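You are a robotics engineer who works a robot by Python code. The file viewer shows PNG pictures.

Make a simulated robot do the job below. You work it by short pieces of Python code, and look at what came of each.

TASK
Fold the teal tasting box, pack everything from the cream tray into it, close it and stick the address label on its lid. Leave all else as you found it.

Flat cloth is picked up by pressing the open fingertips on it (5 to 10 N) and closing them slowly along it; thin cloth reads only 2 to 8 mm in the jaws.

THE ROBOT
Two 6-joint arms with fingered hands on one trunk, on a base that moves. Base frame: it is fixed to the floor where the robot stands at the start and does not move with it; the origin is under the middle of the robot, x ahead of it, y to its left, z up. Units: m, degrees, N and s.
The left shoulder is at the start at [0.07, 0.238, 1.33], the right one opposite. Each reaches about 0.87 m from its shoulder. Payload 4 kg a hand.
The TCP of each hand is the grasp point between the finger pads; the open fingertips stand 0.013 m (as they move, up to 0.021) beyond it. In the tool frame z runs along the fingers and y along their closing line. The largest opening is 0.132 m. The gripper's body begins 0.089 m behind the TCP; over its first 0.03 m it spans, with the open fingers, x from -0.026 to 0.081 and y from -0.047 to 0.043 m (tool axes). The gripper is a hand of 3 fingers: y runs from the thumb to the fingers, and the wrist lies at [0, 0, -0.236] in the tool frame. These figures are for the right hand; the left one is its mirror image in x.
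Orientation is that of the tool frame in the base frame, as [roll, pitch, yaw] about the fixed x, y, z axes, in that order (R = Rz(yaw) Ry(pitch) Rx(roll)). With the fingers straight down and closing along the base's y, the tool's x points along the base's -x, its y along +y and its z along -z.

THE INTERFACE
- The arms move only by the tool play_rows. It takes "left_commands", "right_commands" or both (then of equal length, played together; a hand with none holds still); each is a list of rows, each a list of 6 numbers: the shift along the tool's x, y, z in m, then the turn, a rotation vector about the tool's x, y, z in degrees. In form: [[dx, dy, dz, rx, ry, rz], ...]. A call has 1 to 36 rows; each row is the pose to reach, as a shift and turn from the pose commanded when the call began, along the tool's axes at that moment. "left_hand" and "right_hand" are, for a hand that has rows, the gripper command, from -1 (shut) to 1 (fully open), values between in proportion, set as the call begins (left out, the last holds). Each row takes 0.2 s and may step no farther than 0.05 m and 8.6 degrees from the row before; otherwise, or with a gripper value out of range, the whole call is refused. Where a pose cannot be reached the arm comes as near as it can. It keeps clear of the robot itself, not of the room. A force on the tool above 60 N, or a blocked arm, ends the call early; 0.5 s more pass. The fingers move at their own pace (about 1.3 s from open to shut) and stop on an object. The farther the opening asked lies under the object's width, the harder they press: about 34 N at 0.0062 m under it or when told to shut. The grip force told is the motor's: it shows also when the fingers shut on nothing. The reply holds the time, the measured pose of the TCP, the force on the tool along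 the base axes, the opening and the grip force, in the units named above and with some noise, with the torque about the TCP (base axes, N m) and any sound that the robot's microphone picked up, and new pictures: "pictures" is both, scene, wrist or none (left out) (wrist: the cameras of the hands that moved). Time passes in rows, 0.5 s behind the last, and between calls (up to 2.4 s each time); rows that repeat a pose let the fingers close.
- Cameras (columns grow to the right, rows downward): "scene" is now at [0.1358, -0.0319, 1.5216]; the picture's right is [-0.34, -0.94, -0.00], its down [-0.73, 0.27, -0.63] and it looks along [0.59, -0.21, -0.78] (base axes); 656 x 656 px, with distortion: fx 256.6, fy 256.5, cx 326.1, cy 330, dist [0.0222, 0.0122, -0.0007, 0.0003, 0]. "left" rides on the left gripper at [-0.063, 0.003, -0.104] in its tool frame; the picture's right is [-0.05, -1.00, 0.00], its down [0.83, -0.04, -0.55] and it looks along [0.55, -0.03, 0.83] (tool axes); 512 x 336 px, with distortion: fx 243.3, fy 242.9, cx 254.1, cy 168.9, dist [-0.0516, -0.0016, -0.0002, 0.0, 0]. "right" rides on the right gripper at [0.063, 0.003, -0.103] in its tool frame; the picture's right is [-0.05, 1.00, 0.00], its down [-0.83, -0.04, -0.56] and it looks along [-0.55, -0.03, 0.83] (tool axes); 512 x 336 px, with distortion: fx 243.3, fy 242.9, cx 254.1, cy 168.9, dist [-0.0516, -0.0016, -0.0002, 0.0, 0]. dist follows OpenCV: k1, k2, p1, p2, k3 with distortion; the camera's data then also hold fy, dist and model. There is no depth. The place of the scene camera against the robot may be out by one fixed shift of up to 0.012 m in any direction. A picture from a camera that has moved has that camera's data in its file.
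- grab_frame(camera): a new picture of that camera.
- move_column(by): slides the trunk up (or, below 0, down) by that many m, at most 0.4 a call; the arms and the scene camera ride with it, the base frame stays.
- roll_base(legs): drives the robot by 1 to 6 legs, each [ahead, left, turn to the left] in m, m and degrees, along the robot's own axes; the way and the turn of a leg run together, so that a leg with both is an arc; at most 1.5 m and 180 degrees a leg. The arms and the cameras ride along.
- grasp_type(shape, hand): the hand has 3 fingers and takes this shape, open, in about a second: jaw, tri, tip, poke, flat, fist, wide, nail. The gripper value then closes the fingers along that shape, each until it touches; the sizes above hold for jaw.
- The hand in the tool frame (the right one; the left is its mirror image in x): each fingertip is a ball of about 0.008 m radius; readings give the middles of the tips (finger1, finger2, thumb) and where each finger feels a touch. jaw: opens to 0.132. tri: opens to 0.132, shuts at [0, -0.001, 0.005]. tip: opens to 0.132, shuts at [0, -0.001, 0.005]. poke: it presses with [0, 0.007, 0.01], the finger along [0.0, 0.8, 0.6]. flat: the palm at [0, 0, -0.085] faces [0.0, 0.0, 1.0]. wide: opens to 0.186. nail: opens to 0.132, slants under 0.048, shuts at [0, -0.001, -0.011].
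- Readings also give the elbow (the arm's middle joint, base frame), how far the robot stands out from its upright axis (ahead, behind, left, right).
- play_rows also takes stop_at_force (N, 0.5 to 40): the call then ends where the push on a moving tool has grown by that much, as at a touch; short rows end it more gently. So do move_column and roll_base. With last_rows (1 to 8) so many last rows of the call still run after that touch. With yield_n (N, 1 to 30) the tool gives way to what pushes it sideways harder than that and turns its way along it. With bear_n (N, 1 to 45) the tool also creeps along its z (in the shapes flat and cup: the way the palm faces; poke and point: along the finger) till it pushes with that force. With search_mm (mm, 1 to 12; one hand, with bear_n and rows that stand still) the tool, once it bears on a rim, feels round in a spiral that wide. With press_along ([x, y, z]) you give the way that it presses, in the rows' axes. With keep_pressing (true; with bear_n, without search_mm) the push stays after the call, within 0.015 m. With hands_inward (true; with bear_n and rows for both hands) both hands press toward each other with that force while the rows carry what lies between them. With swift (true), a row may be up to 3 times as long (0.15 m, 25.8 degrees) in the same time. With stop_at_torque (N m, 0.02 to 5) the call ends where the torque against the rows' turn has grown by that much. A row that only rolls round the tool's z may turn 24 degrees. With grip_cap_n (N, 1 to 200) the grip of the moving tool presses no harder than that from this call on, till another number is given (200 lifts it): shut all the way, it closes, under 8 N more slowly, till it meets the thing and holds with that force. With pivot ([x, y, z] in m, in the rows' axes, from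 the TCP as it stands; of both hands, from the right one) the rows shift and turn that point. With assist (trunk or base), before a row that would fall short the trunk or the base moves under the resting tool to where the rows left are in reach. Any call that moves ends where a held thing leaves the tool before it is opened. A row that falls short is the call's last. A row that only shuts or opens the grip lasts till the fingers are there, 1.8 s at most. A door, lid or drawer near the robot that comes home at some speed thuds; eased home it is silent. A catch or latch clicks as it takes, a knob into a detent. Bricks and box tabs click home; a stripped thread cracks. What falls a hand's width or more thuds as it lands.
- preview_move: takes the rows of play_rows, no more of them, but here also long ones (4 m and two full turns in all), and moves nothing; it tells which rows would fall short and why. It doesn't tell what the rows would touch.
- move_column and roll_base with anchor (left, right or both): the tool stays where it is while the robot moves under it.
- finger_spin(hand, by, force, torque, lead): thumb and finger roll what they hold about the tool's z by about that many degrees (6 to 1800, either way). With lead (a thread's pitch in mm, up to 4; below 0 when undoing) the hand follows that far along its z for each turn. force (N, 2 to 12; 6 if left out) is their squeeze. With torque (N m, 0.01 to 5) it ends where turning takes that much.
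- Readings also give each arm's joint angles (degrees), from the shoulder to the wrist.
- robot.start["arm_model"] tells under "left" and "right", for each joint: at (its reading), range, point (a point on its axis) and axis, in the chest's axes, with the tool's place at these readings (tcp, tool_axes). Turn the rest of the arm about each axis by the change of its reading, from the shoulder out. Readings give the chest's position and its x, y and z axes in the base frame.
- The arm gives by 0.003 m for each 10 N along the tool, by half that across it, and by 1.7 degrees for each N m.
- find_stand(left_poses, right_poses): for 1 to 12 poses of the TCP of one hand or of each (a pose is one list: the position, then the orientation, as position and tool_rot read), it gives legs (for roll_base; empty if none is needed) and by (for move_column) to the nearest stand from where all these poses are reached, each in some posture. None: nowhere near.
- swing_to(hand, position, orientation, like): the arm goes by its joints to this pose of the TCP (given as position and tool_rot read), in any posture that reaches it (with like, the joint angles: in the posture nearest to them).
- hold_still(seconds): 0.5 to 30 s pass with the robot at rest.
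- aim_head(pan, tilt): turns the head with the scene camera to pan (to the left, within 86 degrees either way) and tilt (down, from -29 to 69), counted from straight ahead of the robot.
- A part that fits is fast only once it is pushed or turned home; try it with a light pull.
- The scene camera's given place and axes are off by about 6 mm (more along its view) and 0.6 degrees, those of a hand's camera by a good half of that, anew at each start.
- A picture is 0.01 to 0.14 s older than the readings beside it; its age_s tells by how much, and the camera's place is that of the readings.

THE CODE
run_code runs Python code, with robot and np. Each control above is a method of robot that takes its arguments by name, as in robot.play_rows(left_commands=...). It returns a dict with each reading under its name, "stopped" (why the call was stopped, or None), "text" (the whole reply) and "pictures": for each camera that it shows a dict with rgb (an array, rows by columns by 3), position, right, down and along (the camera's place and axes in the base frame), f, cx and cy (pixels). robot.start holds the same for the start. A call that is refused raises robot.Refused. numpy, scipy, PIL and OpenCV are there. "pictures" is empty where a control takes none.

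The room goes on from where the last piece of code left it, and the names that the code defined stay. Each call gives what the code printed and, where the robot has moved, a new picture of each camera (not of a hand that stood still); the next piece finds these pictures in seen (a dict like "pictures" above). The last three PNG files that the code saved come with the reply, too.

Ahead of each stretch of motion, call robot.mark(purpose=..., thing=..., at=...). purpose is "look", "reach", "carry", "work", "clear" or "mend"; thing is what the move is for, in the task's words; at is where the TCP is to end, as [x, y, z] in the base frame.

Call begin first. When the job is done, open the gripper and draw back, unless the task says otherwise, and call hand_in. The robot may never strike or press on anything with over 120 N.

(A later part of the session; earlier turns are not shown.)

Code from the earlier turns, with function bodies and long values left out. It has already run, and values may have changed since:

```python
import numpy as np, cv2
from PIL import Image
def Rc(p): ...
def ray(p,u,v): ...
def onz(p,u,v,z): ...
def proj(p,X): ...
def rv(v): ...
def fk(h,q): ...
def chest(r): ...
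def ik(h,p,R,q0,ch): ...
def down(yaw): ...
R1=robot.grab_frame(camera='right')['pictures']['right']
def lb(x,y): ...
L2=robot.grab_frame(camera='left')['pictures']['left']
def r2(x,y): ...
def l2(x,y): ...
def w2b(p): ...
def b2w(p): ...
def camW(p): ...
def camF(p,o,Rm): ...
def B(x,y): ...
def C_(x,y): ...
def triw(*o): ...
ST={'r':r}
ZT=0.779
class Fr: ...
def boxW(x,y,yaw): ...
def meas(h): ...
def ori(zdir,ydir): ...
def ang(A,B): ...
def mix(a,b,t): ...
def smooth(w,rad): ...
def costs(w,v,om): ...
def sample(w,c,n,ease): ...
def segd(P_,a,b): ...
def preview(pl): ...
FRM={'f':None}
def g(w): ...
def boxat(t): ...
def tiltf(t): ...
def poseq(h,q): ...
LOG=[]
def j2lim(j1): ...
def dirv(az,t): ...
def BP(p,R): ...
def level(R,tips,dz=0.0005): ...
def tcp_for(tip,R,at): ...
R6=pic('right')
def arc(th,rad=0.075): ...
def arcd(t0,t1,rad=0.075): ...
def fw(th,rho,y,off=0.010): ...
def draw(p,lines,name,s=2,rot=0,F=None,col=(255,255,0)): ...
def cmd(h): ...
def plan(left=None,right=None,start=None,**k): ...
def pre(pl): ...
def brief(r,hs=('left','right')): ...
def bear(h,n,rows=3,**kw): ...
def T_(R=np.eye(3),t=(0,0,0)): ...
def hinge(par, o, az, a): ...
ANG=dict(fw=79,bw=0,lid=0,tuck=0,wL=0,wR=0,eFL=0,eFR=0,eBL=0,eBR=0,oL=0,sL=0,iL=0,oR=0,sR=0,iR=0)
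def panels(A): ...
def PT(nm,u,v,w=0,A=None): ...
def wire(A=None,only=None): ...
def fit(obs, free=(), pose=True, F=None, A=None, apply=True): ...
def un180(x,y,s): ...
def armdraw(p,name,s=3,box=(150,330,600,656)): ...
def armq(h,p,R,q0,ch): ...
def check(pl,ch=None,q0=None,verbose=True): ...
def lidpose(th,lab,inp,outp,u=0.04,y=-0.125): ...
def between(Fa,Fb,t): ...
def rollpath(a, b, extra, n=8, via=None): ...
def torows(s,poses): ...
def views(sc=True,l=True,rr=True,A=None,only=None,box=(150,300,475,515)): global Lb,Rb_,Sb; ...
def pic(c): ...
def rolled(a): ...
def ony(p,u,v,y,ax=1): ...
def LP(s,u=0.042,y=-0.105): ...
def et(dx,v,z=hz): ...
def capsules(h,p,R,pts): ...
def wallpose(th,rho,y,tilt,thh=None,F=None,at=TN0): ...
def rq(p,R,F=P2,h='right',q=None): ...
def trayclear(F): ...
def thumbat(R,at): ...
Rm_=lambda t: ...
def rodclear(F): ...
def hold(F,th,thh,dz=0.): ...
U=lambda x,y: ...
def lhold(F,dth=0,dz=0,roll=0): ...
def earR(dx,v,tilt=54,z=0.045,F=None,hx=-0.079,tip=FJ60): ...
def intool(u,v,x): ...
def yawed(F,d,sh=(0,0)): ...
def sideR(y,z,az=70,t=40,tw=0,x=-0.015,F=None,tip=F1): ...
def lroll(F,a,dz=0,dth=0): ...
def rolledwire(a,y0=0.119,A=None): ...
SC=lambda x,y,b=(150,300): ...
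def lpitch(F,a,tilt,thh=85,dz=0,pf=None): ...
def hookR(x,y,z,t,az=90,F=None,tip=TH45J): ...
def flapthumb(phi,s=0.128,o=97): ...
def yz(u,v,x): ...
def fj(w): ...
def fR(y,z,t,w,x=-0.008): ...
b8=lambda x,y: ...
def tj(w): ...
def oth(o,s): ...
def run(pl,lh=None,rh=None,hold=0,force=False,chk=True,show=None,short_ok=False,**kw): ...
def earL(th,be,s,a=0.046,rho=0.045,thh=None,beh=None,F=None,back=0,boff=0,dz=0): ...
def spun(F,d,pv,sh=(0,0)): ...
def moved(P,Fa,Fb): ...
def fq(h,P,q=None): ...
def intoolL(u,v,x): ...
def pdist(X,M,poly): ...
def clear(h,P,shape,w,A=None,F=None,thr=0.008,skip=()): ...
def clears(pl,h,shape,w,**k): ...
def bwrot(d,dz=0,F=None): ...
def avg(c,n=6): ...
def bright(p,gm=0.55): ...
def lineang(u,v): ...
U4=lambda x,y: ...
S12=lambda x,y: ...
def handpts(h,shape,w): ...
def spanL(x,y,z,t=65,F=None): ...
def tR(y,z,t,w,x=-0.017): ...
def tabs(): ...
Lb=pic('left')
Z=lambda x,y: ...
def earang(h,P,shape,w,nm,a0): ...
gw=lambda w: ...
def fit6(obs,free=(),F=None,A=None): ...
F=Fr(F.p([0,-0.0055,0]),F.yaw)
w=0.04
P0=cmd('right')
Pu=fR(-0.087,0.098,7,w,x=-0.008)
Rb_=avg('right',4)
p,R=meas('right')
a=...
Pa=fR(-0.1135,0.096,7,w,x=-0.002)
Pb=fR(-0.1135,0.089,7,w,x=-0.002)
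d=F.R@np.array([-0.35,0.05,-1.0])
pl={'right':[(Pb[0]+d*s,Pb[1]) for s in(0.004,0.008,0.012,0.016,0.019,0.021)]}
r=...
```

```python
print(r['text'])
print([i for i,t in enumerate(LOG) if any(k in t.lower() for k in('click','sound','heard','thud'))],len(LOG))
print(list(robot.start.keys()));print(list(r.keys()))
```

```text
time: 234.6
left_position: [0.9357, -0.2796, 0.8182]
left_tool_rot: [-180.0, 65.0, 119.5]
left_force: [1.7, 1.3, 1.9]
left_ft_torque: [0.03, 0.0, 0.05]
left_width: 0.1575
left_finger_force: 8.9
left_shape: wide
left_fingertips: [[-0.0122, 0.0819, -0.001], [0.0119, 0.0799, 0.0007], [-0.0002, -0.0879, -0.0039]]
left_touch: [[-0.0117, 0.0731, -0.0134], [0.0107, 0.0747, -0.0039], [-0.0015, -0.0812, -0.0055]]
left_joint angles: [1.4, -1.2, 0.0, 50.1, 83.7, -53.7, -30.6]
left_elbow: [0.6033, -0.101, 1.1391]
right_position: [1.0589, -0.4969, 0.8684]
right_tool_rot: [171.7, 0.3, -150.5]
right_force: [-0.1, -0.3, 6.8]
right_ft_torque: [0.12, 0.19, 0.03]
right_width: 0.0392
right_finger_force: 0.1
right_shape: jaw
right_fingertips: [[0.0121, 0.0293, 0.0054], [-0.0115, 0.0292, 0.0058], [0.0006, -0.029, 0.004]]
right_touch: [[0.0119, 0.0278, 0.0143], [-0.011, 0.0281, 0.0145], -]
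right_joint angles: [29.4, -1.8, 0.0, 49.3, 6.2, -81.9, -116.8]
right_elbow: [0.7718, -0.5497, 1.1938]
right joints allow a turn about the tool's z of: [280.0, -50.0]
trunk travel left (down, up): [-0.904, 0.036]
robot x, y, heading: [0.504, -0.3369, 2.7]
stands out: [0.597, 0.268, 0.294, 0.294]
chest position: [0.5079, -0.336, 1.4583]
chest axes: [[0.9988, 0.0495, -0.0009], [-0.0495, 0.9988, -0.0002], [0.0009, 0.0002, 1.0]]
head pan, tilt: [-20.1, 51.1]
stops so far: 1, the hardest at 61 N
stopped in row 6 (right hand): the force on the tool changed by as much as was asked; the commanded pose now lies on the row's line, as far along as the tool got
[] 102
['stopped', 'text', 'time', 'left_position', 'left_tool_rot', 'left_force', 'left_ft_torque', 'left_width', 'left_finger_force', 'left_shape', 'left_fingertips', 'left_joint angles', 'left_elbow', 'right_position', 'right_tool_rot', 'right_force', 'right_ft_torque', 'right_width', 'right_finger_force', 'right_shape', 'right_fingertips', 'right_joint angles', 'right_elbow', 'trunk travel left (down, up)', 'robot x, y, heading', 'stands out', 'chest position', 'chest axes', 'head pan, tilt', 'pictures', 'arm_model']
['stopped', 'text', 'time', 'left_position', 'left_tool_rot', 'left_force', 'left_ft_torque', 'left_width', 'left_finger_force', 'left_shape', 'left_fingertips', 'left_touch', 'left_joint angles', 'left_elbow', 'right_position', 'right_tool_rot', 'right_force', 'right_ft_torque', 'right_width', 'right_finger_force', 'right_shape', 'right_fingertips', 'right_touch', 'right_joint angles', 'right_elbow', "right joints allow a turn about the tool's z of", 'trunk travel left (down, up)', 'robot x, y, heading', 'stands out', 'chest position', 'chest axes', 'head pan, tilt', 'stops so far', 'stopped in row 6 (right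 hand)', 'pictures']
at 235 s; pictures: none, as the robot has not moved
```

```python
ps=[pic('left') for _ in range(24)]
I=np.mean([(q['rgb']/255.)**2.2 for q in ps],0);La=dict(ps[-1])
big=cv2.resize(I[2:30,180:335]**(1/2.2),None,fx=8,fy=16,interpolation=cv2.INTER_CUBIC)
big=np.clip((big-0.08)/0.42,0,1)
Image.fromarray((big*255).astype(np.uint8)).save('a.png')
np.set_printoptions(linewidth=200)
for u in (200,207,215,222,228,233,245,262,272,280,286,294,302,306,315):
    print(u,'R',(I[4:21,u,0]*1000).round().astype(int),' G',(I[4:21,u,1]*1000).round().astype(int))
print(FRM['f'].inv(La['position']))
```

```text
200 R [ 8  8  7  7 10 10 10 11 11 12 13 15 15 16 15 15 15]  G [ 1  1  1  1  3  4  4  5  6  8 11 14 16 19 19 20 21]
207 R [ 8  8  8  8  8  7  8 11 12 12 13 14 15 16 16 15 15]  G [ 2  2  1  1  1  1  2  5  6  8 11 14 16 18 20 21 22]
215 R [ 8  8  8  8 11 19 15 13 13 13 13 14 15 15 16 16 17]  G [ 2  2  2  2  3  8  7  7  9 10 11 14 17 19 21 22 25]
222 R [ 8  8  8  8  9 14 14 12 13 13 13 13 15 15 15 16 16]  G [ 3  2  2  2  2  4  5  6  8 10 11 13 17 19 22 24 26]
228 R [ 9  8  8  8  8 16 29 18 14 13 13 13 13 14 15 15 16]  G [ 4  3  3  2  2  7 16 10 10 12 13 14 16 18 22 24 28]
233 R [ 9  9  8  9  8  7  6  9 13 15 14 13 14 14 15 15 16]  G [ 4  4  4  3  3  2  2  5 11 15 16 16 18 20 23 26 29]
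245 R [ 9 10 10 10  9  8  9 10 11 12 13 14 15 15 15 17 18]  G [ 7  6  5  5  5  4  5  6  8 10 14 18 21 24 28 33 38]
262 R [11 11 11 11 11 11  9  9 11 13 14 15 17 17 19 20 20]  G [14 13 12 11 10  8  5  6  8 11 15 20 27 34 41 46 50]
272 R [11 11 11 11 11 11 10  9 11 12 13 16 18 19 20 20 21]  G [17 16 14 12 11  9  8  6  7 10 14 20 29 36 43 49 53]
280 R [12 12 12 12 12 12 13 12  8  9 18 24 23 21 20 20 21]  G [21 20 18 17 16 16 15 12  7 10 25 38 42 43 45 48 52]
286 R [12 12 12 12 12 12 12 16 47 81 45 25 23 21 20 19 19]  G [22 20 19 18 17 16 14 16 42 75 48 36 39 41 41 43 46]
294 R [12 12 13 13 12 12 13 13 30 66 58 30 22 21 20 18 17]  G [22 21 21 20 18 16 15 14 27 59 56 35 33 36 36 35 35]
302 R [12 12 12 12 12 12 12 13 18 52 92 47 22 20 19 19 18]  G [21 21 20 19 18 17 16 16 20 49 85 46 27 29 30 31 31]
306 R [12 12 12 12 13 13 13 13 12 10  7 10 16 17 17 17 17]  G [21 20 20 19 19 17 16 15 13  9  5  8 16 19 22 23 25]
315 R [12 12 12 12 12 13 12 12 12 10 13 14 14 14 14 14 15]  G [18 17 16 15 14 13 12 11  9  8 10 11 11 11 11 12 13]
[0.0039 0.1735 0.1415]
at 235 s; pictures: a.png
```

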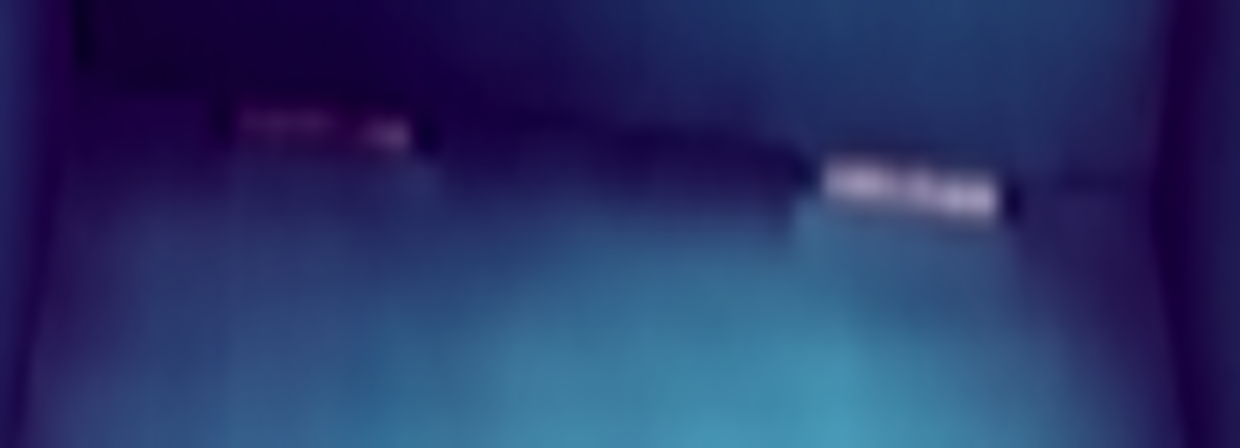

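```python
J=(Lb['rgb']/255.)**2.2
big=cv2.resize(J[2:30,180:335]**(1/2.2),None,fx=8,fy=16,interpolation=cv2.INTER_CUBIC)
Image.fromarray((np.clip((big-0.08)/0.6,0,1)*255).astype(np.uint8)).save('a.png')
for u0,u1 in((205,211),(212,218),(219,225),(289,295),(296,302),(303,309)):
    print(u0,'R',(J[8:25,u0:u1,0].mean(1)*1000).round().astype(int))
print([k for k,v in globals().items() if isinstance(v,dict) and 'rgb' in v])
```

```text
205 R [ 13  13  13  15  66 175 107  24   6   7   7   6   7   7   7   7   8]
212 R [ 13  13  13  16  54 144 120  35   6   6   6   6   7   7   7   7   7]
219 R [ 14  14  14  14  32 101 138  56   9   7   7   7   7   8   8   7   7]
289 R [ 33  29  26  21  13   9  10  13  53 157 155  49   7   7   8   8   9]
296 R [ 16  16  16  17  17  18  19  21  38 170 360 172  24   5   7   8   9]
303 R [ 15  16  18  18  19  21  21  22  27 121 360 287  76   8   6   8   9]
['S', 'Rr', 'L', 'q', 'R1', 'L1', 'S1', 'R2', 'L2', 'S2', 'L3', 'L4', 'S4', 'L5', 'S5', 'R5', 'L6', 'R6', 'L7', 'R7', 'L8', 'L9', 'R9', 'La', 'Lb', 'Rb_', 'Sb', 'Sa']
at 235 s; pictures: a.png
```

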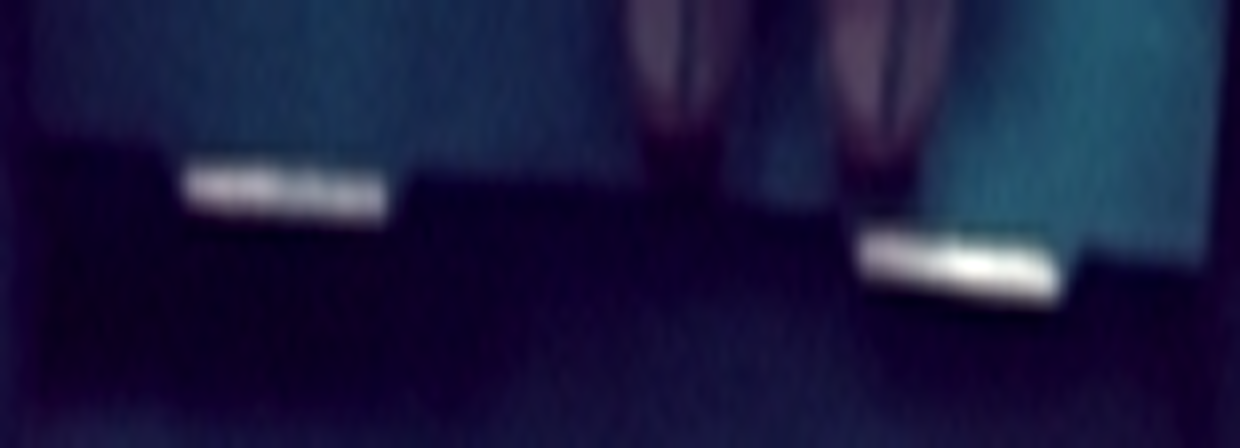

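```python
R2_=avg('right',20)
def zoom(p,c,hw,hh,s,gain=1.0,rot=True):
    im=Image.fromarray(p['rgb']).crop((c[0]-hw,c[1]-hh,c[0]+hw,c[1]+hh)).resize((2*hw*s,2*hh*s),Image.BICUBIC)
    if rot: im=im.rotate(180)
    return Image.fromarray((np.clip(np.array(im)/255.*gain,0,1)**0.85*255).astype(np.uint8))
a=zoom(Rb_,(256,232),22,18,14,1.2);b=zoom(R2_,(298,230),22,18,14,1.2)
im=Image.new('RGB',(a.width*2+10,a.height));im.paste(a,(0,0));im.paste(b,(a.width+10,0));im.save('a.png')
zoom(R2_,(300,120),70,120,4,1.5).save('b.png')
```

```text
at 235 s; pictures: a.png, b.png
```

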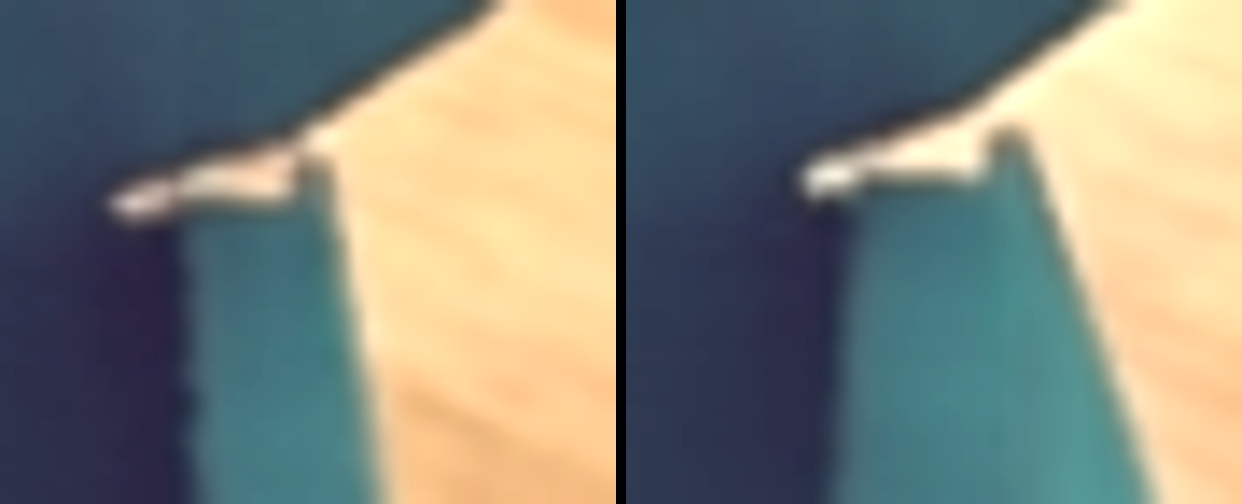

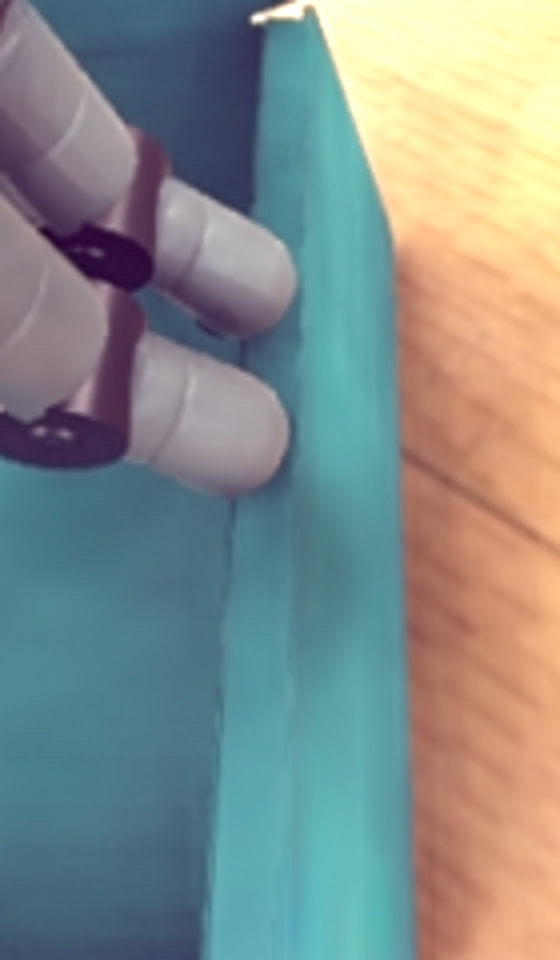

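```python
import re,ast
for i,t in enumerate(LOG):
    d=dict(l.split(': ',1) for l in t.split('\n') if ': ' in l)
    for h in('left','right'):
        if h+'_touch' in d and float(d[h+'_width'])<0.022 and float(d[h+'_finger_force'])>2:
            tc=ast.literal_eval(d[h+'_touch'].replace('-,','None,').replace('-]','None]'));tp=ast.literal_eval(d[h+'_fingertips'])
            if tc[2] is None or None in tc[:2]: continue
            a,b,c=np.array(tc);n=np.array([0,1.,0]);A_,B_,C_=np.array(tp)
            print(i,d['time'],h,d[h+'_shape'],'g',d[h+'_finger_force'],'w',d[h+'_width'],'contacts dy %.1f dz %.1f'%(((a+b)/2-c)[1]*1000,((a+b)/2-c)[2]*1000),'tips dy %.1f'%(((A_+B_)/2-C_)[1]*1000))
```

```text
26 78.3 left nail g 21.6 w 0.0 contacts dy 2.9 dz 5.9 tips dy 15.2
27 79.8 left nail g 22.0 w 0.0 contacts dy 2.4 dz 1.3 tips dy 15.2
28 84.3 left nail g 21.8 w 0.0 contacts dy 2.8 dz 1.9 tips dy 15.0
29 86.8 left nail g 21.7 w 0.0 contacts dy 3.8 dz -0.2 tips dy 14.7
30 88.2 left nail g 21.8 w 0.0 contacts dy 2.0 dz 1.7 tips dy 14.7
31 90.5 left nail g 21.9 w 0.0 contacts dy 3.4 dz -1.7 tips dy 15.2
31 90.5 right jaw g 6.4 w 0.0117 contacts dy 4.0 dz -1.1 tips dy 14.3
48 126.8 left nail g 30.5 w 0.0 contacts dy 3.5 dz 0.6 tips dy 14.8
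49 129.3 left nail g 30.3 w 0.0 contacts dy 3.1 dz 2.8 tips dy 13.9
50 132.8 left nail g 30.1 w 0.0 contacts dy 2.9 dz 2.3 tips dy 13.6
51 133.9 left nail g 30.1 w 0.0 contacts dy 2.8 dz 2.1 tips dy 13.6
52 137.3 left nail g 29.9 w 0.0 contacts dy 3.7 dz 3.5 tips dy 13.7
53 139.7 left nail g 29.9 w 0.0 contacts dy 2.8 dz 2.3 tips dy 14.7
54 141.1 left nail g 29.6 w 0.0 contacts dy 4.0 dz 0.8 tips dy 14.7
55 144.2 left nail g 30.3 w 0.0 contacts dy 2.7 dz 1.0 tips dy 14.7
56 147.1 left nail g 30.3 w 0.0 contacts dy 3.3 dz 3.1 tips dy 14.2
57 149.2 left nail g 29.8 w 0.0 contacts dy 4.0 dz 3.1 tips dy 14.3
58 151.9 left nail g 30.4 w 0.0 contacts dy 2.7 dz -0.2 tips dy 14.4
59 156.2 left nail g 30.4 w 0.0 contacts dy 3.2 dz 1.2 tips dy 14.3
60 158.4 left nail g 30.2 w 0.0 contacts dy 3.1 dz 1.8 tips dy 14.2
61 160.1 left nail g 30.3 w 0.0 contacts dy 3.4 dz 3.5 tips dy 14.7
62 161.5 left nail g 30.0 w 0.0 contacts dy 3.3 dz 3.2 tips dy 13.8
63 163.4 left nail g 29.7 w 0.0 contacts dy 3.5 dz 2.3 tips dy 13.8
64 165.1 left nail g 29.8 w 0.0 contacts dy 2.9 dz 1.9 tips dy 13.8
65 166.1 left nail g 30.3 w 0.0 contacts dy 3.1 dz 2.5 tips dy 13.8
66 168.8 left nail g 30.2 w 0.0 contacts dy 2.6 dz 4.5 tips dy 15.2
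67 170.0 left nail g 30.4 w 0.0 contacts dy 3.7 dz 3.0 tips dy 15.2
70 178.8 left nail g 30.1 w 0.0052 contacts dy 4.9 dz -5.9 tips dy 16.6
71 181.5 left nail g 30.5 w 0.005 contacts dy 5.0 dz -6.6 tips dy 15.9
72 183.2 left nail g 30.1 w 0.0049 contacts dy 5.0 dz -6.8 tips dy 15.9
73 184.9 left nail g 30.3 w 0.0044 contacts dy 5.1 dz -7.0 tips dy 15.9
74 186.3 left nail g 30.1 w 0.0036 contacts dy 4.7 dz -6.4 tips dy 16.1
75 187.5 left nail g 30.5 w 0.0029 contacts dy 4.9 dz -8.6 tips dy 16.1
76 190.4 left nail g 29.9 w 0.0018 contacts dy 5.1 dz -7.3 tips dy 16.4
77 191.9 left nail g 30.1 w 0.0018 contacts dy 4.3 dz -6.9 tips dy 15.2
84 204.3 right jaw g 27.5 w 0.0159 contacts dy 9.4 dz -1.0 tips dy 21.1
85 205.8 right jaw g 19.7 w 0.0155 contacts dy 9.1 dz -0.6 tips dy 21.2
86 206.8 right jaw g 22.1 w 0.0156 contacts dy 8.6 dz 1.4 tips dy 20.7
87 208.3 right jaw g 21.9 w 0.015 contacts dy 10.1 dz 1.6 tips dy 21.6
88 210.1 right jaw g 21.5 w 0.0133 contacts dy 8.8 dz 1.2 tips dy 20.1
89 213.1 right jaw g 21.9 w 0.0132 contacts dy 9.5 dz 0.0 tips dy 20.1
90 215.7 right jaw g 22.2 w 0.0129 contacts dy 9.6 dz 1.5 tips dy 20.1
97 228.8 right jaw g 26.2 w 0.0144 contacts dy 9.4 dz -0.2 tips dy 20.4
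98 230.0 right jaw g 25.9 w 0.015 contacts dy 9.9 dz 0.4 tips dy 20.4
at 235 s; pictures: none, as the robot has not moved
```

```python
P0=cmd('right');print(F.inv(P0[0]))
d=F.R@np.array([-0.33,0.08,-1.0])
pl={'right':[(P0[0]+d*s,P0[1]) for s in(0.004,0.008,0.011,0.0135,0.015,0.015,0.015)]}
robot.mark(purpose='work',thing='tabs of the right inner wall',at=pl['right'][-1][0].tolist())
r=run(pl,show=('left','right'),force=True)
R3_=avg('right',12)
a=zoom(R2_,(298,230),22,18,14,1.2);b=zoom(R3_,(298,230),22,18,14,1.2)
im=Image.new('RGB',(a.width*2+10,a.height));im.paste(a,(0,0));im.paste(b,(a.width+10,0));im.save('b.png')
def tabs2(n=16,save='a.png'):
    ps=[pic('left') for _ in range(n)]
    I=np.mean([(q['rgb']/255.)**2.2 for q in ps],0)
    big=cv2.resize(I[2:30,180:335]**(1/2.2),None,fx=8,fy=16,interpolation=cv2.INTER_CUBIC)
    Image.fromarray((np.clip((big-0.08)/0.42,0,1)*255).astype(np.uint8)).save(save)
    for u in (228,286,294,302,306,315): print(u,'R',(I[6:21,u,0]*1000).round().astype(int),' G',(I[6:21,u,1]*1000).round().astype(int))
tabs2()
```

```text
[-0.003  -0.1411  0.0858]
left p [-0.0021  0.1079  0.0395] Fmean [ 2.51 -0.38 -0.13] w 0.1562 g 9.0 tips [[0.079, 0.1031, 0.0507], [0.0778, 0.1124, 0.0284], [-0.09, 0.1112, 0.0413]]
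   touch [[0.0713, 0.1155, 0.0572], [0.072, 0.1146, 0.0311], [-0.0829, 0.1127, 0.0433]]
right p [-0.0026 -0.1419  0.0877] Fmean [-0.68 -0.5  31.8 ] w 0.0417 g 0.1 tips [[-0.0147, -0.1141, 0.0872], [0.0097, -0.1133, 0.0876], [-0.0031, -0.1701, 0.0795]]
   touch [[-0.0144, -0.1136, 0.0781], [0.0073, -0.1133, 0.0786], None]
   stops so far : 1, the hardest at 61 N
228 R [ 8  8  8  8 14 24 17 16 15 14 14 14 14 14 15]  G [ 3  3  3  2  5 13 11 15 17 17 17 18 20 22 26]
286 R [12 12 12 12 12 13 24 63 87 45 23 21 19 19 19]  G [20 19 18 17 16 15 24 59 80 46 31 34 35 36 39]
294 R [13 13 13 13 12 13 13 23 49 42 25 20 20 19 18]  G [23 22 20 19 17 16 14 22 44 38 27 28 31 32 34]
302 R [12 12 13 12 13 13 13 20 50 68 36 20 19 18 18]  G [21 20 19 18 17 16 15 18 42 56 32 22 24 26 28]
306 R [13 13 13 13 13 13 13 12 10  8 11 16 17 17 17]  G [21 21 19 18 16 15 13 11  8  5  8 14 18 20 22]
315 R [12 12 12 12 12 12 13 12 10 11 12 12 13 12 13]  G [16 15 14 13 13 12 11  9  7  7  7  8  8  9 10]
at 237 s; pictures: scene, b.png, a.png
```

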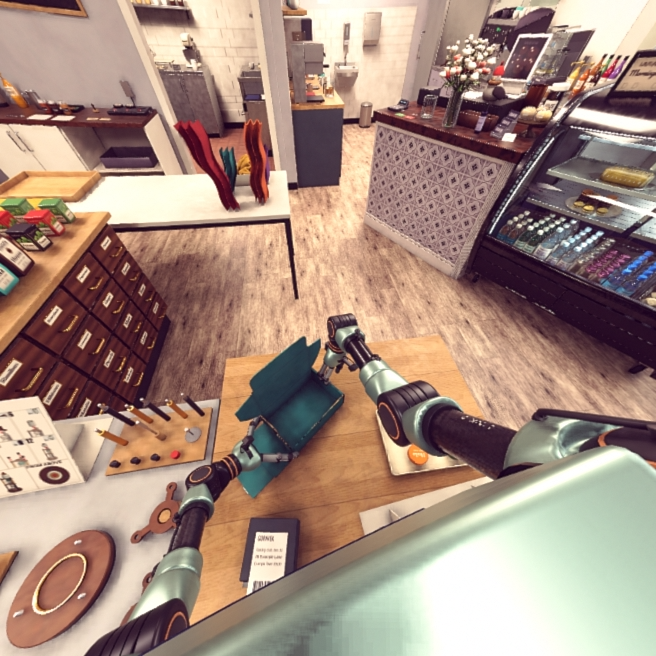

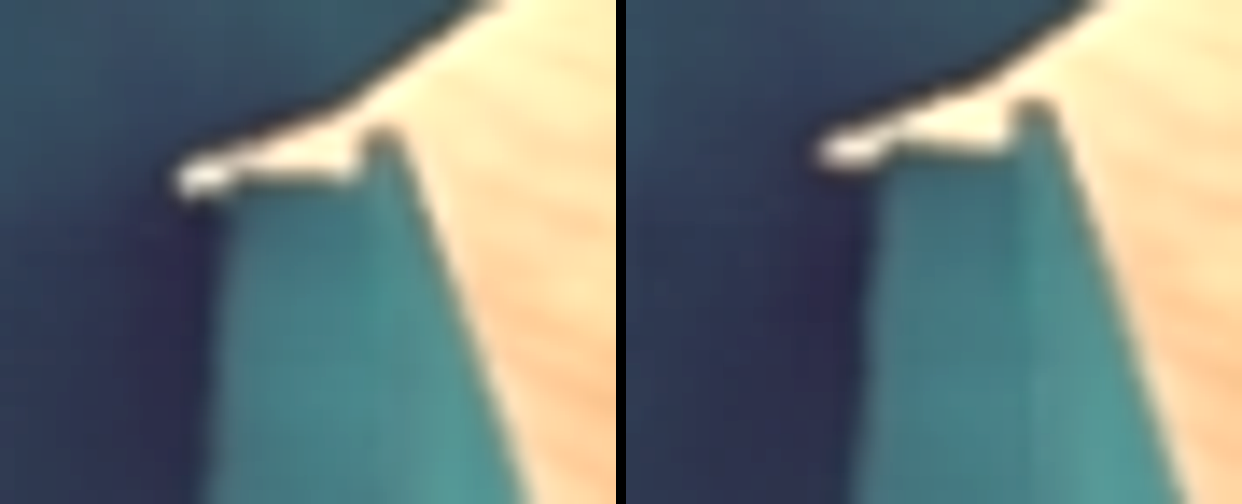

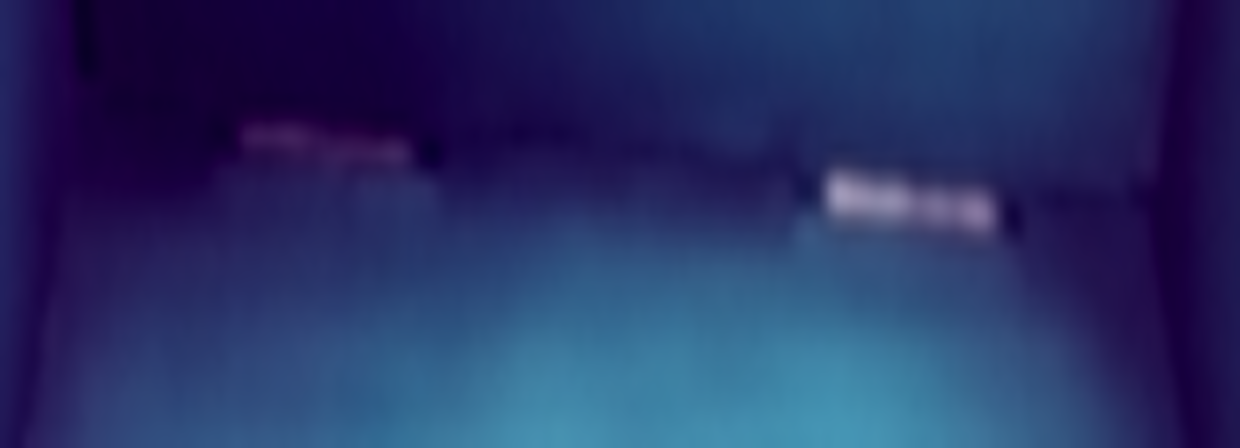

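```python
names=['Rr','L','R1','L1','R2','L2','L3','L4','L5','R5','L6','R6','L7','R7','L8','L9','R9']
im=Image.new('RGB',(5*307,4*202))
from PIL import ImageDraw
for i,n in enumerate(names):
    t=Image.fromarray(globals()[n]['rgb']).resize((307,202));ImageDraw.Draw(t).text((4,4),n,fill=(255,255,0));im.paste(t,((i%5)*307,(i//5)*202))
im.save('a.png')
```

```text
at 237 s; pictures: a.png
```

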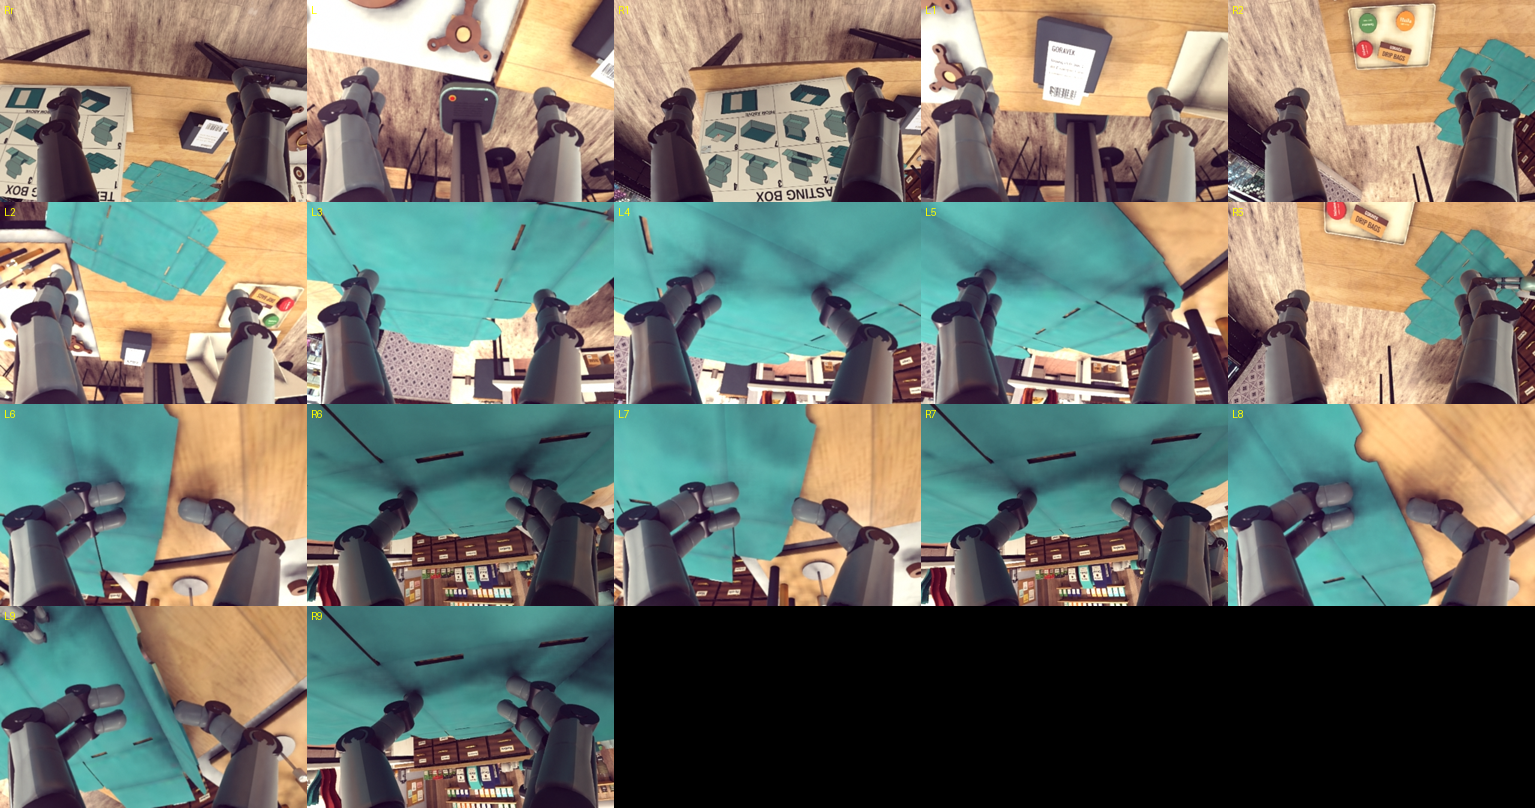

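```python
a=zoom(R6,(220,80),110,50,6,1.8);a.save('a.png')
b=zoom(L2,(310,100),75,70,8,1.0,rot=False);b.save('b.png')
c=zoom(R1,(200,230),200,105,4,1.0);c.save('c.png')
print(R6['position'],R6['along'])
```

```text
[ 1.0007 -0.465   0.846 ] [ 0.5734  0.7445 -0.3419]
at 237 s; pictures: a.png, b.png, c.png
```

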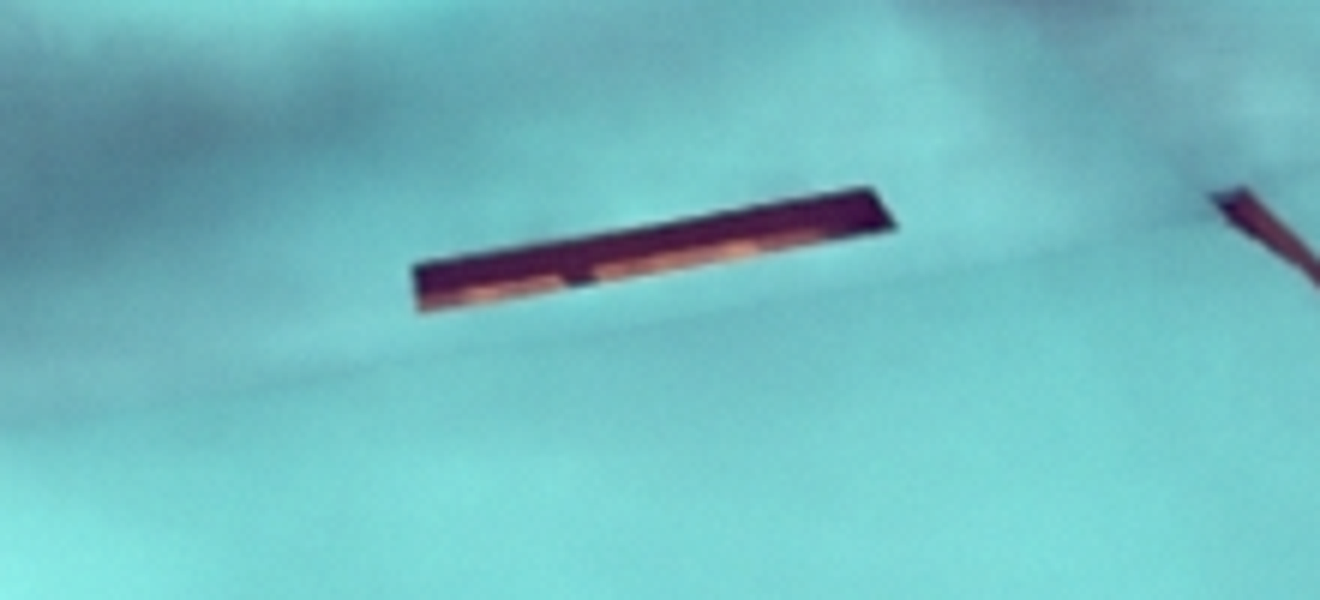

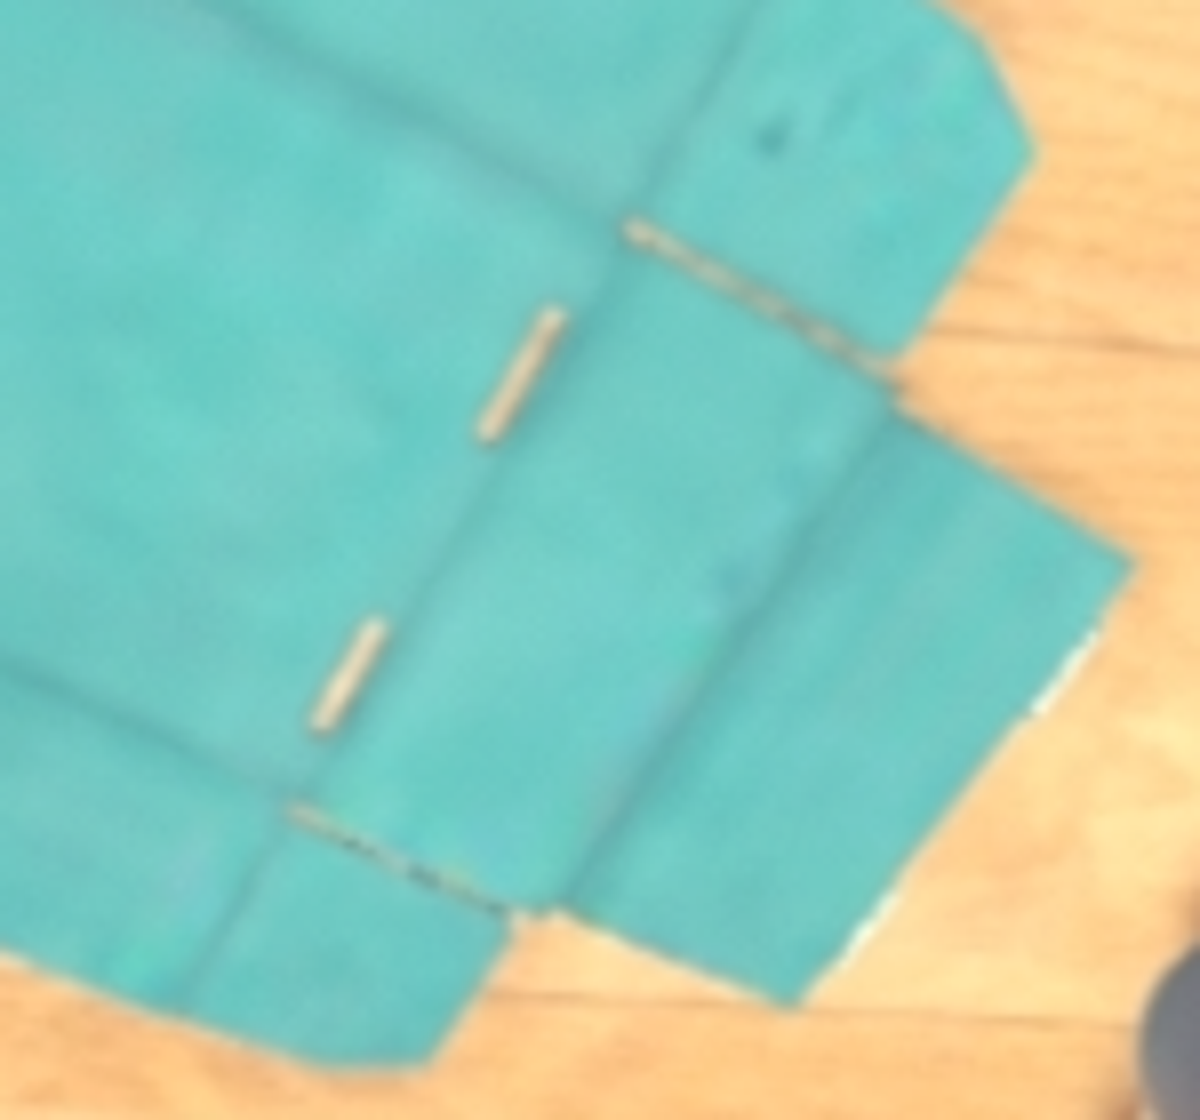

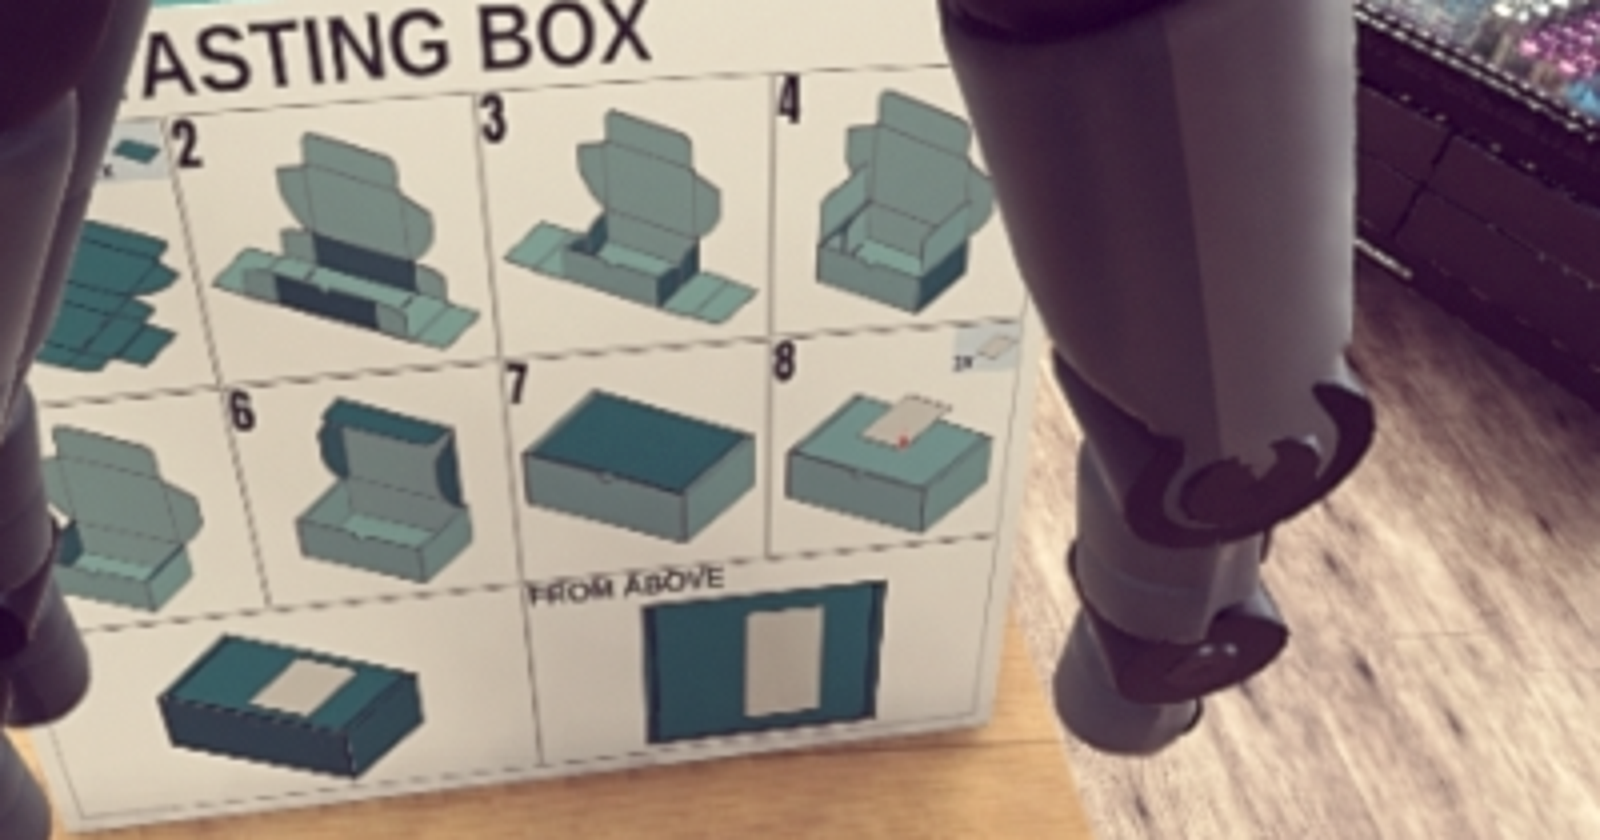

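```python
Q=lambda x,y: onz(R6,329.5-(x+.5)/6,129.5-(y+.5)/6,ZT+0.0045)
a,b,c,d_=[Q(*q) for q in((414,266),(872,186),(897,228),(419,313))]
ex=(c-d_)/np.linalg.norm(c-d_);ey=np.cross([0,0,1],ex)
for nm,q in(('in0',(414,266)),('in1',(872,186)),('out1',(897,228)),('out0',(419,313)),('cr',(600,340)),('cr',(900,275)),('cr',(1180,225)),('cr',(200,392)),('gap a',(1213,199)),('gap b',(1246,187))):
    v=Q(*q)-d_;print(nm,round(v@ex*1000,1),round(v@ey*1000,1))
Q2=lambda x,y: onz(L2,235+(x+.5)/8-.5,30+(y+.5)/8-.5,ZT+0.0045)
o=Q2(320,730);ex=Q2(557,312)-o;ex/=np.linalg.norm(ex);ey=np.cross(ex,[0,0,1])
for nm,q in(('slot',(557,312)),('slot',(487,440)),('slot',(378,622)),('crease',(440,575)),('earcrease',(700,90)),('earcrease',(225,930)),('top crease',(730,660)),('end',(1135,565)),('end',(795,1007)),('end mid',(970,785)),('tab',(1072,675)),('tab',(873,932))):
    v=Q2(*q)-o;print(nm,round(v@ex*1000,1),round(v@ey*1000,1))
```

```text
in0 0.2 4.5
in1 31.2 4.5
out1 31.0 0.0
out0 0.0 0.0
cr 10.3 -5.0
cr 29.4 -4.2
cr 47.8 -4.6
cr -13.5 -3.6
gap a 51.2 -2.9
gap b 53.9 -2.4
slot 111.6 -0.0
slot 80.2 0.5
slot 30.9 -0.7
crease 47.7 6.9
earcrease 163.9 3.2
earcrease -61.2 4.4
top crease 60.8 82.0
end 124.8 156.6
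end -14.0 156.0
end mid 60.5 157.2
tab 95.8 161.3
tab 14.6 161.0
at 237 s; pictures: none, as the robot has not moved
```

```python
cam=dict(R3_);p,R=meas('right')
def tool_on_x(u,v,x):
    o,d=ray(cam,u,v);o=R.T@(o-p);d=R.T@d;return (o+d*(x-o[0])/d[0]).round(4)
print('f1 inner',[tool_on_x(u,v,0.012)[1:].tolist() for u,v in((360,190),(366,250),(371,305))])
print('f2 inner',[tool_on_x(u,v,-0.012)[1:].tolist() for u,v in((344,240),(345,300),(346,335))])
print('f1 outer',[tool_on_x(u,v,0.012)[1:].tolist() for u,v in((415,185),(440,250),(465,315))])
print('th inner',[tool_on_x(u,v,0.0)[1:].tolist() for u,v in((168,232),(172,280),(175,335))])
print('joints f1',tool_on_x(385,168,0.022),tool_on_x(318,130,0.02),'th',tool_on_x(128,203,0.011),tool_on_x(203,165,0.009))
print('f1 mid-link inner',[tool_on_x(u,v,0.012)[1:].tolist() for u,v in((312,165),(330,185),(352,203))])
H,N_=handpts('right','jaw',0.008);print([(n,h.round(3).tolist()) for n,h in zip(N_,H) if n.startswith('f1')])
```

```text
f1 inner [[0.0388, -0.0404], [0.032, -0.0638], [0.0281, -0.0773]]
f2 inner [[0.0372, -0.0408], [0.0307, -0.0638], [0.0282, -0.0736]]
f1 outer [[0.0578, -0.0391], [0.0502, -0.065], [0.046, -0.0807]]
th inner [[-0.0265, -0.0445], [-0.02, -0.0627], [-0.0154, -0.0773]]
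joints f1 [ 0.022   0.0435 -0.0428] [ 0.02    0.0308 -0.0105] th [ 0.011  -0.0385 -0.0411] [ 0.009  -0.0176 -0.0161]
f1 mid-link inner [[0.0262, -0.0243], [0.0298, -0.037], [0.0342, -0.0464]]
[('f10t', [0.012, 0.012, 0.005, 0.008]), ('f10', [0.012, 0.016, -0.001, 0.009]), ('f10', [0.012, 0.019, -0.008, 0.01]), ('f11', [0.012, 0.022, -0.014, 0.01]), ('f11', [0.012, 0.028, -0.023, 0.011]), ('f11', [0.012, 0.033, -0.033, 0.012]), ('f12', [0.012, 0.039, -0.042, 0.013]), ('f12', [0.012, 0.038, -0.054, 0.013]), ('f12', [0.012, 0.036, -0.065, 0.014]), ('f12', [0.012, 0.034, -0.077, 0.014]), ('f12', [0.012, 0.032, -0.089, 0.014]), ('f12', [0.012, 0.03, -0.1, 0.015])]
at 237 s; pictures: none, as the robot has not moved
```

```python
def pinR(x,y,z,t,b,F=None,s=1):
    F=F or FRM['f'];tt,bb=np.radians([t,b])
    zt=np.array([np.sin(bb),s*np.cos(bb)*np.sin(tt),-np.cos(bb)*np.cos(tt)]);yt=np.array([0,s*np.cos(tt),np.sin(tt)])
    return F.p([x,y,z]),F.R@ori(zt,yt)
def linktop(P,yedge=-0.111):
    # height of the fingers' inner link surface where it crosses the inner face of the wall
    F=FRM['f'];out=[]
    for x in(0.012,-0.012):
        pts=np.array([F.inv(P[0]+P[1]@np.array([x,y,z])) for y,z in((0.036,-0.04),(0.022,-0.09))])
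        u=(yedge-pts[0,1])/(pts[1,1]-pts[0,1]);out.append((pts[0]+u*(pts[1]-pts[0])).round(4).tolist()+[round(u,2)])
    return out
for t,b in((28,20),(32,20),(32,25),(35,25)):
    P=pinR(0.02,-0.1175,0.02,t,b)
    print(t,b,linktop(P),'thumb',F.inv(P[0]+P[1]@[0,-0.012,0.003]).round(4),'f1',F.inv(P[0]+P[1]@[0.012,0.012,0.003]).round(4))
w=0.026
P0=cmd('right')
wp=[(meas('right')[0]+np.array([0,0,0.004]),P0[1]),pinR(0.006,-0.128,0.098,14,6),pinR(0.014,-0.118,0.085,26,16),pinR(0.018,-0.1175,0.06,32,23),pinR(0.02,-0.1175,0.038,32,23)]
pl=plan(right=wp,v=0.02,rad=0.008,om=6)
for P in pl['right']: print(F.inv(P[0]+P[1]@fj(w)).round(4),F.inv(P[0]+P[1]@tj(w)).round(4),clear('right',P,'jaw',w,thr=0.005))
check(pl);print(pre(pl))
```

```text
28 20 [[-0.0097, -0.111, 0.0762, np.float64(0.28)], [0.0148, -0.111, 0.0795, np.float64(0.17)]] thumb [ 0.021  -0.1268  0.0119] f1 [ 0.0097 -0.1037  0.0195]
32 20 [[-0.0079, -0.111, 0.073, np.float64(0.17)], [0.0167, -0.111, 0.0761, np.float64(0.05)]] thumb [ 0.021  -0.1262  0.0113] f1 [ 0.0097 -0.1037  0.0205]
32 25 [[-0.0122, -0.111, 0.072, np.float64(0.21)], [0.0127, -0.111, 0.076, np.float64(0.06)]] thumb [ 0.0213 -0.1262  0.0113] f1 [ 0.0104 -0.1032  0.0198]
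35 25 [[-0.0107, -0.111, 0.0702, np.float64(0.14)], [0.0144, -0.111, 0.0739, np.float64(-0.02)]] thumb [ 0.0213 -0.1258  0.0109] f1 [ 0.0104 -0.1032  0.0205]
[-0.0054 -0.1194  0.0782] [-0.0054 -0.1622  0.0738] eFR-f10t 2, oR-f10t -8, sR-f10t -8, iR-f20t -2
[ 0.001  -0.1149  0.0925] [ 0.0009 -0.1574  0.086 ] 
[ 0.0061 -0.1075  0.096 ] [ 0.0059 -0.1494  0.0863] 
[ 0.0099 -0.1028  0.0949] [ 0.0096 -0.1439  0.082 ] 
[ 0.0131 -0.0994  0.0917] [ 0.0128 -0.1394  0.0757] 
[ 0.0162 -0.0971  0.0854] [ 0.0159 -0.1358  0.0665] 
[ 0.0191 -0.0971  0.0718] [ 0.0187 -0.1344  0.0505] sR-f20 3, iR-f20 3
[ 0.0213 -0.0972  0.0535] [ 0.0209 -0.134   0.0314] eBR-f21 3, sR-f21 -1, iR-f21 -1
[ 0.022  -0.0972  0.0451] [ 0.0217 -0.134   0.0229] eBR-f21 2, oR-f21 5, sR-f21 -2, iR-f21 -2
right 9 rows ikerr 0.008 card 0.134 rods 0.382 q [  39.    5.    0.   11.   53.  -56. -146.] j2margin 10 j4min 11 |j5|max 53 |j6| 56-81 |j7|max 146
['right hand would fall short: row 9 (row 9: the arm is stretched; short by 0.007 m and 0.0 degrees; the last pose is in reach with the trunk moved by -0.1 m; with assist the robot looks for a place from which the rows are in reach)']
at 237 s; pictures: scene
```

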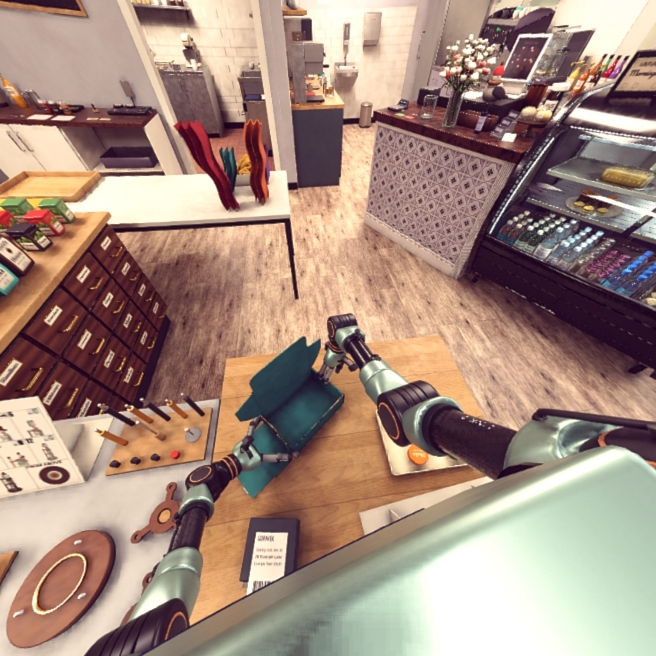

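```python
w=0.04
P0=cmd('right');Pm=meas('right');Pu=(Pm[0]+np.array([0,0,0.007]),P0[1])
Pt=pinR(0.003,-0.1175,0.096,31,26)
pl=plan(right=[pinR(0.0,-0.132,0.1,15,9),Pt],start={'right':Pu},v=0.02,rad=0.01,om=7)
pl['right']=[mix(P0,Pu,0.55),Pu]+pl['right']
for P in pl['right']: print(F.inv(P[0]+P[1]@fj(w)).round(4),F.inv(P[0]+P[1]@tj(w)).round(4),clear('right',P,'jaw',w,thr=0.005))
check(pl);print(pre(pl))
for z in(0.046,0.0): print(z,clear('right',pinR(0.003,-0.1175,z,31,26),'jaw',w,thr=0.005))
```

```text
[-0.005  -0.1126  0.0822] [-0.005  -0.1693  0.0761] oR-f10t -0, sR-f10t -5, iR-f10t -5
[-0.0026 -0.1135  0.0929] [-0.0026 -0.1702  0.0868] 
[-0.0016 -0.1108  0.0954] [-0.0018 -0.1672  0.0872] 
[ 0.     -0.1061  0.0996] [-0.0003 -0.1618  0.0875] 
[ 0.0015 -0.1021  0.1022] [ 0.0009 -0.1568  0.0862] 
[ 0.0028 -0.0986  0.1038] [ 0.002 -0.152  0.084] 
[ 0.0039 -0.0954  0.1049] [ 0.0031 -0.1473  0.0814] 
[ 0.0049 -0.0924  0.106 ] [ 0.0043 -0.1425  0.0788] 
[ 0.0053 -0.0911  0.1064] [ 0.0049 -0.1403  0.0777] 
right 9 rows ikerr 0.000 card 0.093 rods 0.391 q [  19.    8.    0.   55.   49.  -71. -127.] j2margin 10 j4min 47 |j5|max 49 |j6| 71-82 |j7|max 127
[]
0.046 
0.0 base-f10t -6, eFR-f12 -10, eBR-f21 4, oR-f12 -14, sR-f22 -14, iR-f12 -13, table-th0t -29
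at 237 s; pictures: scene
```

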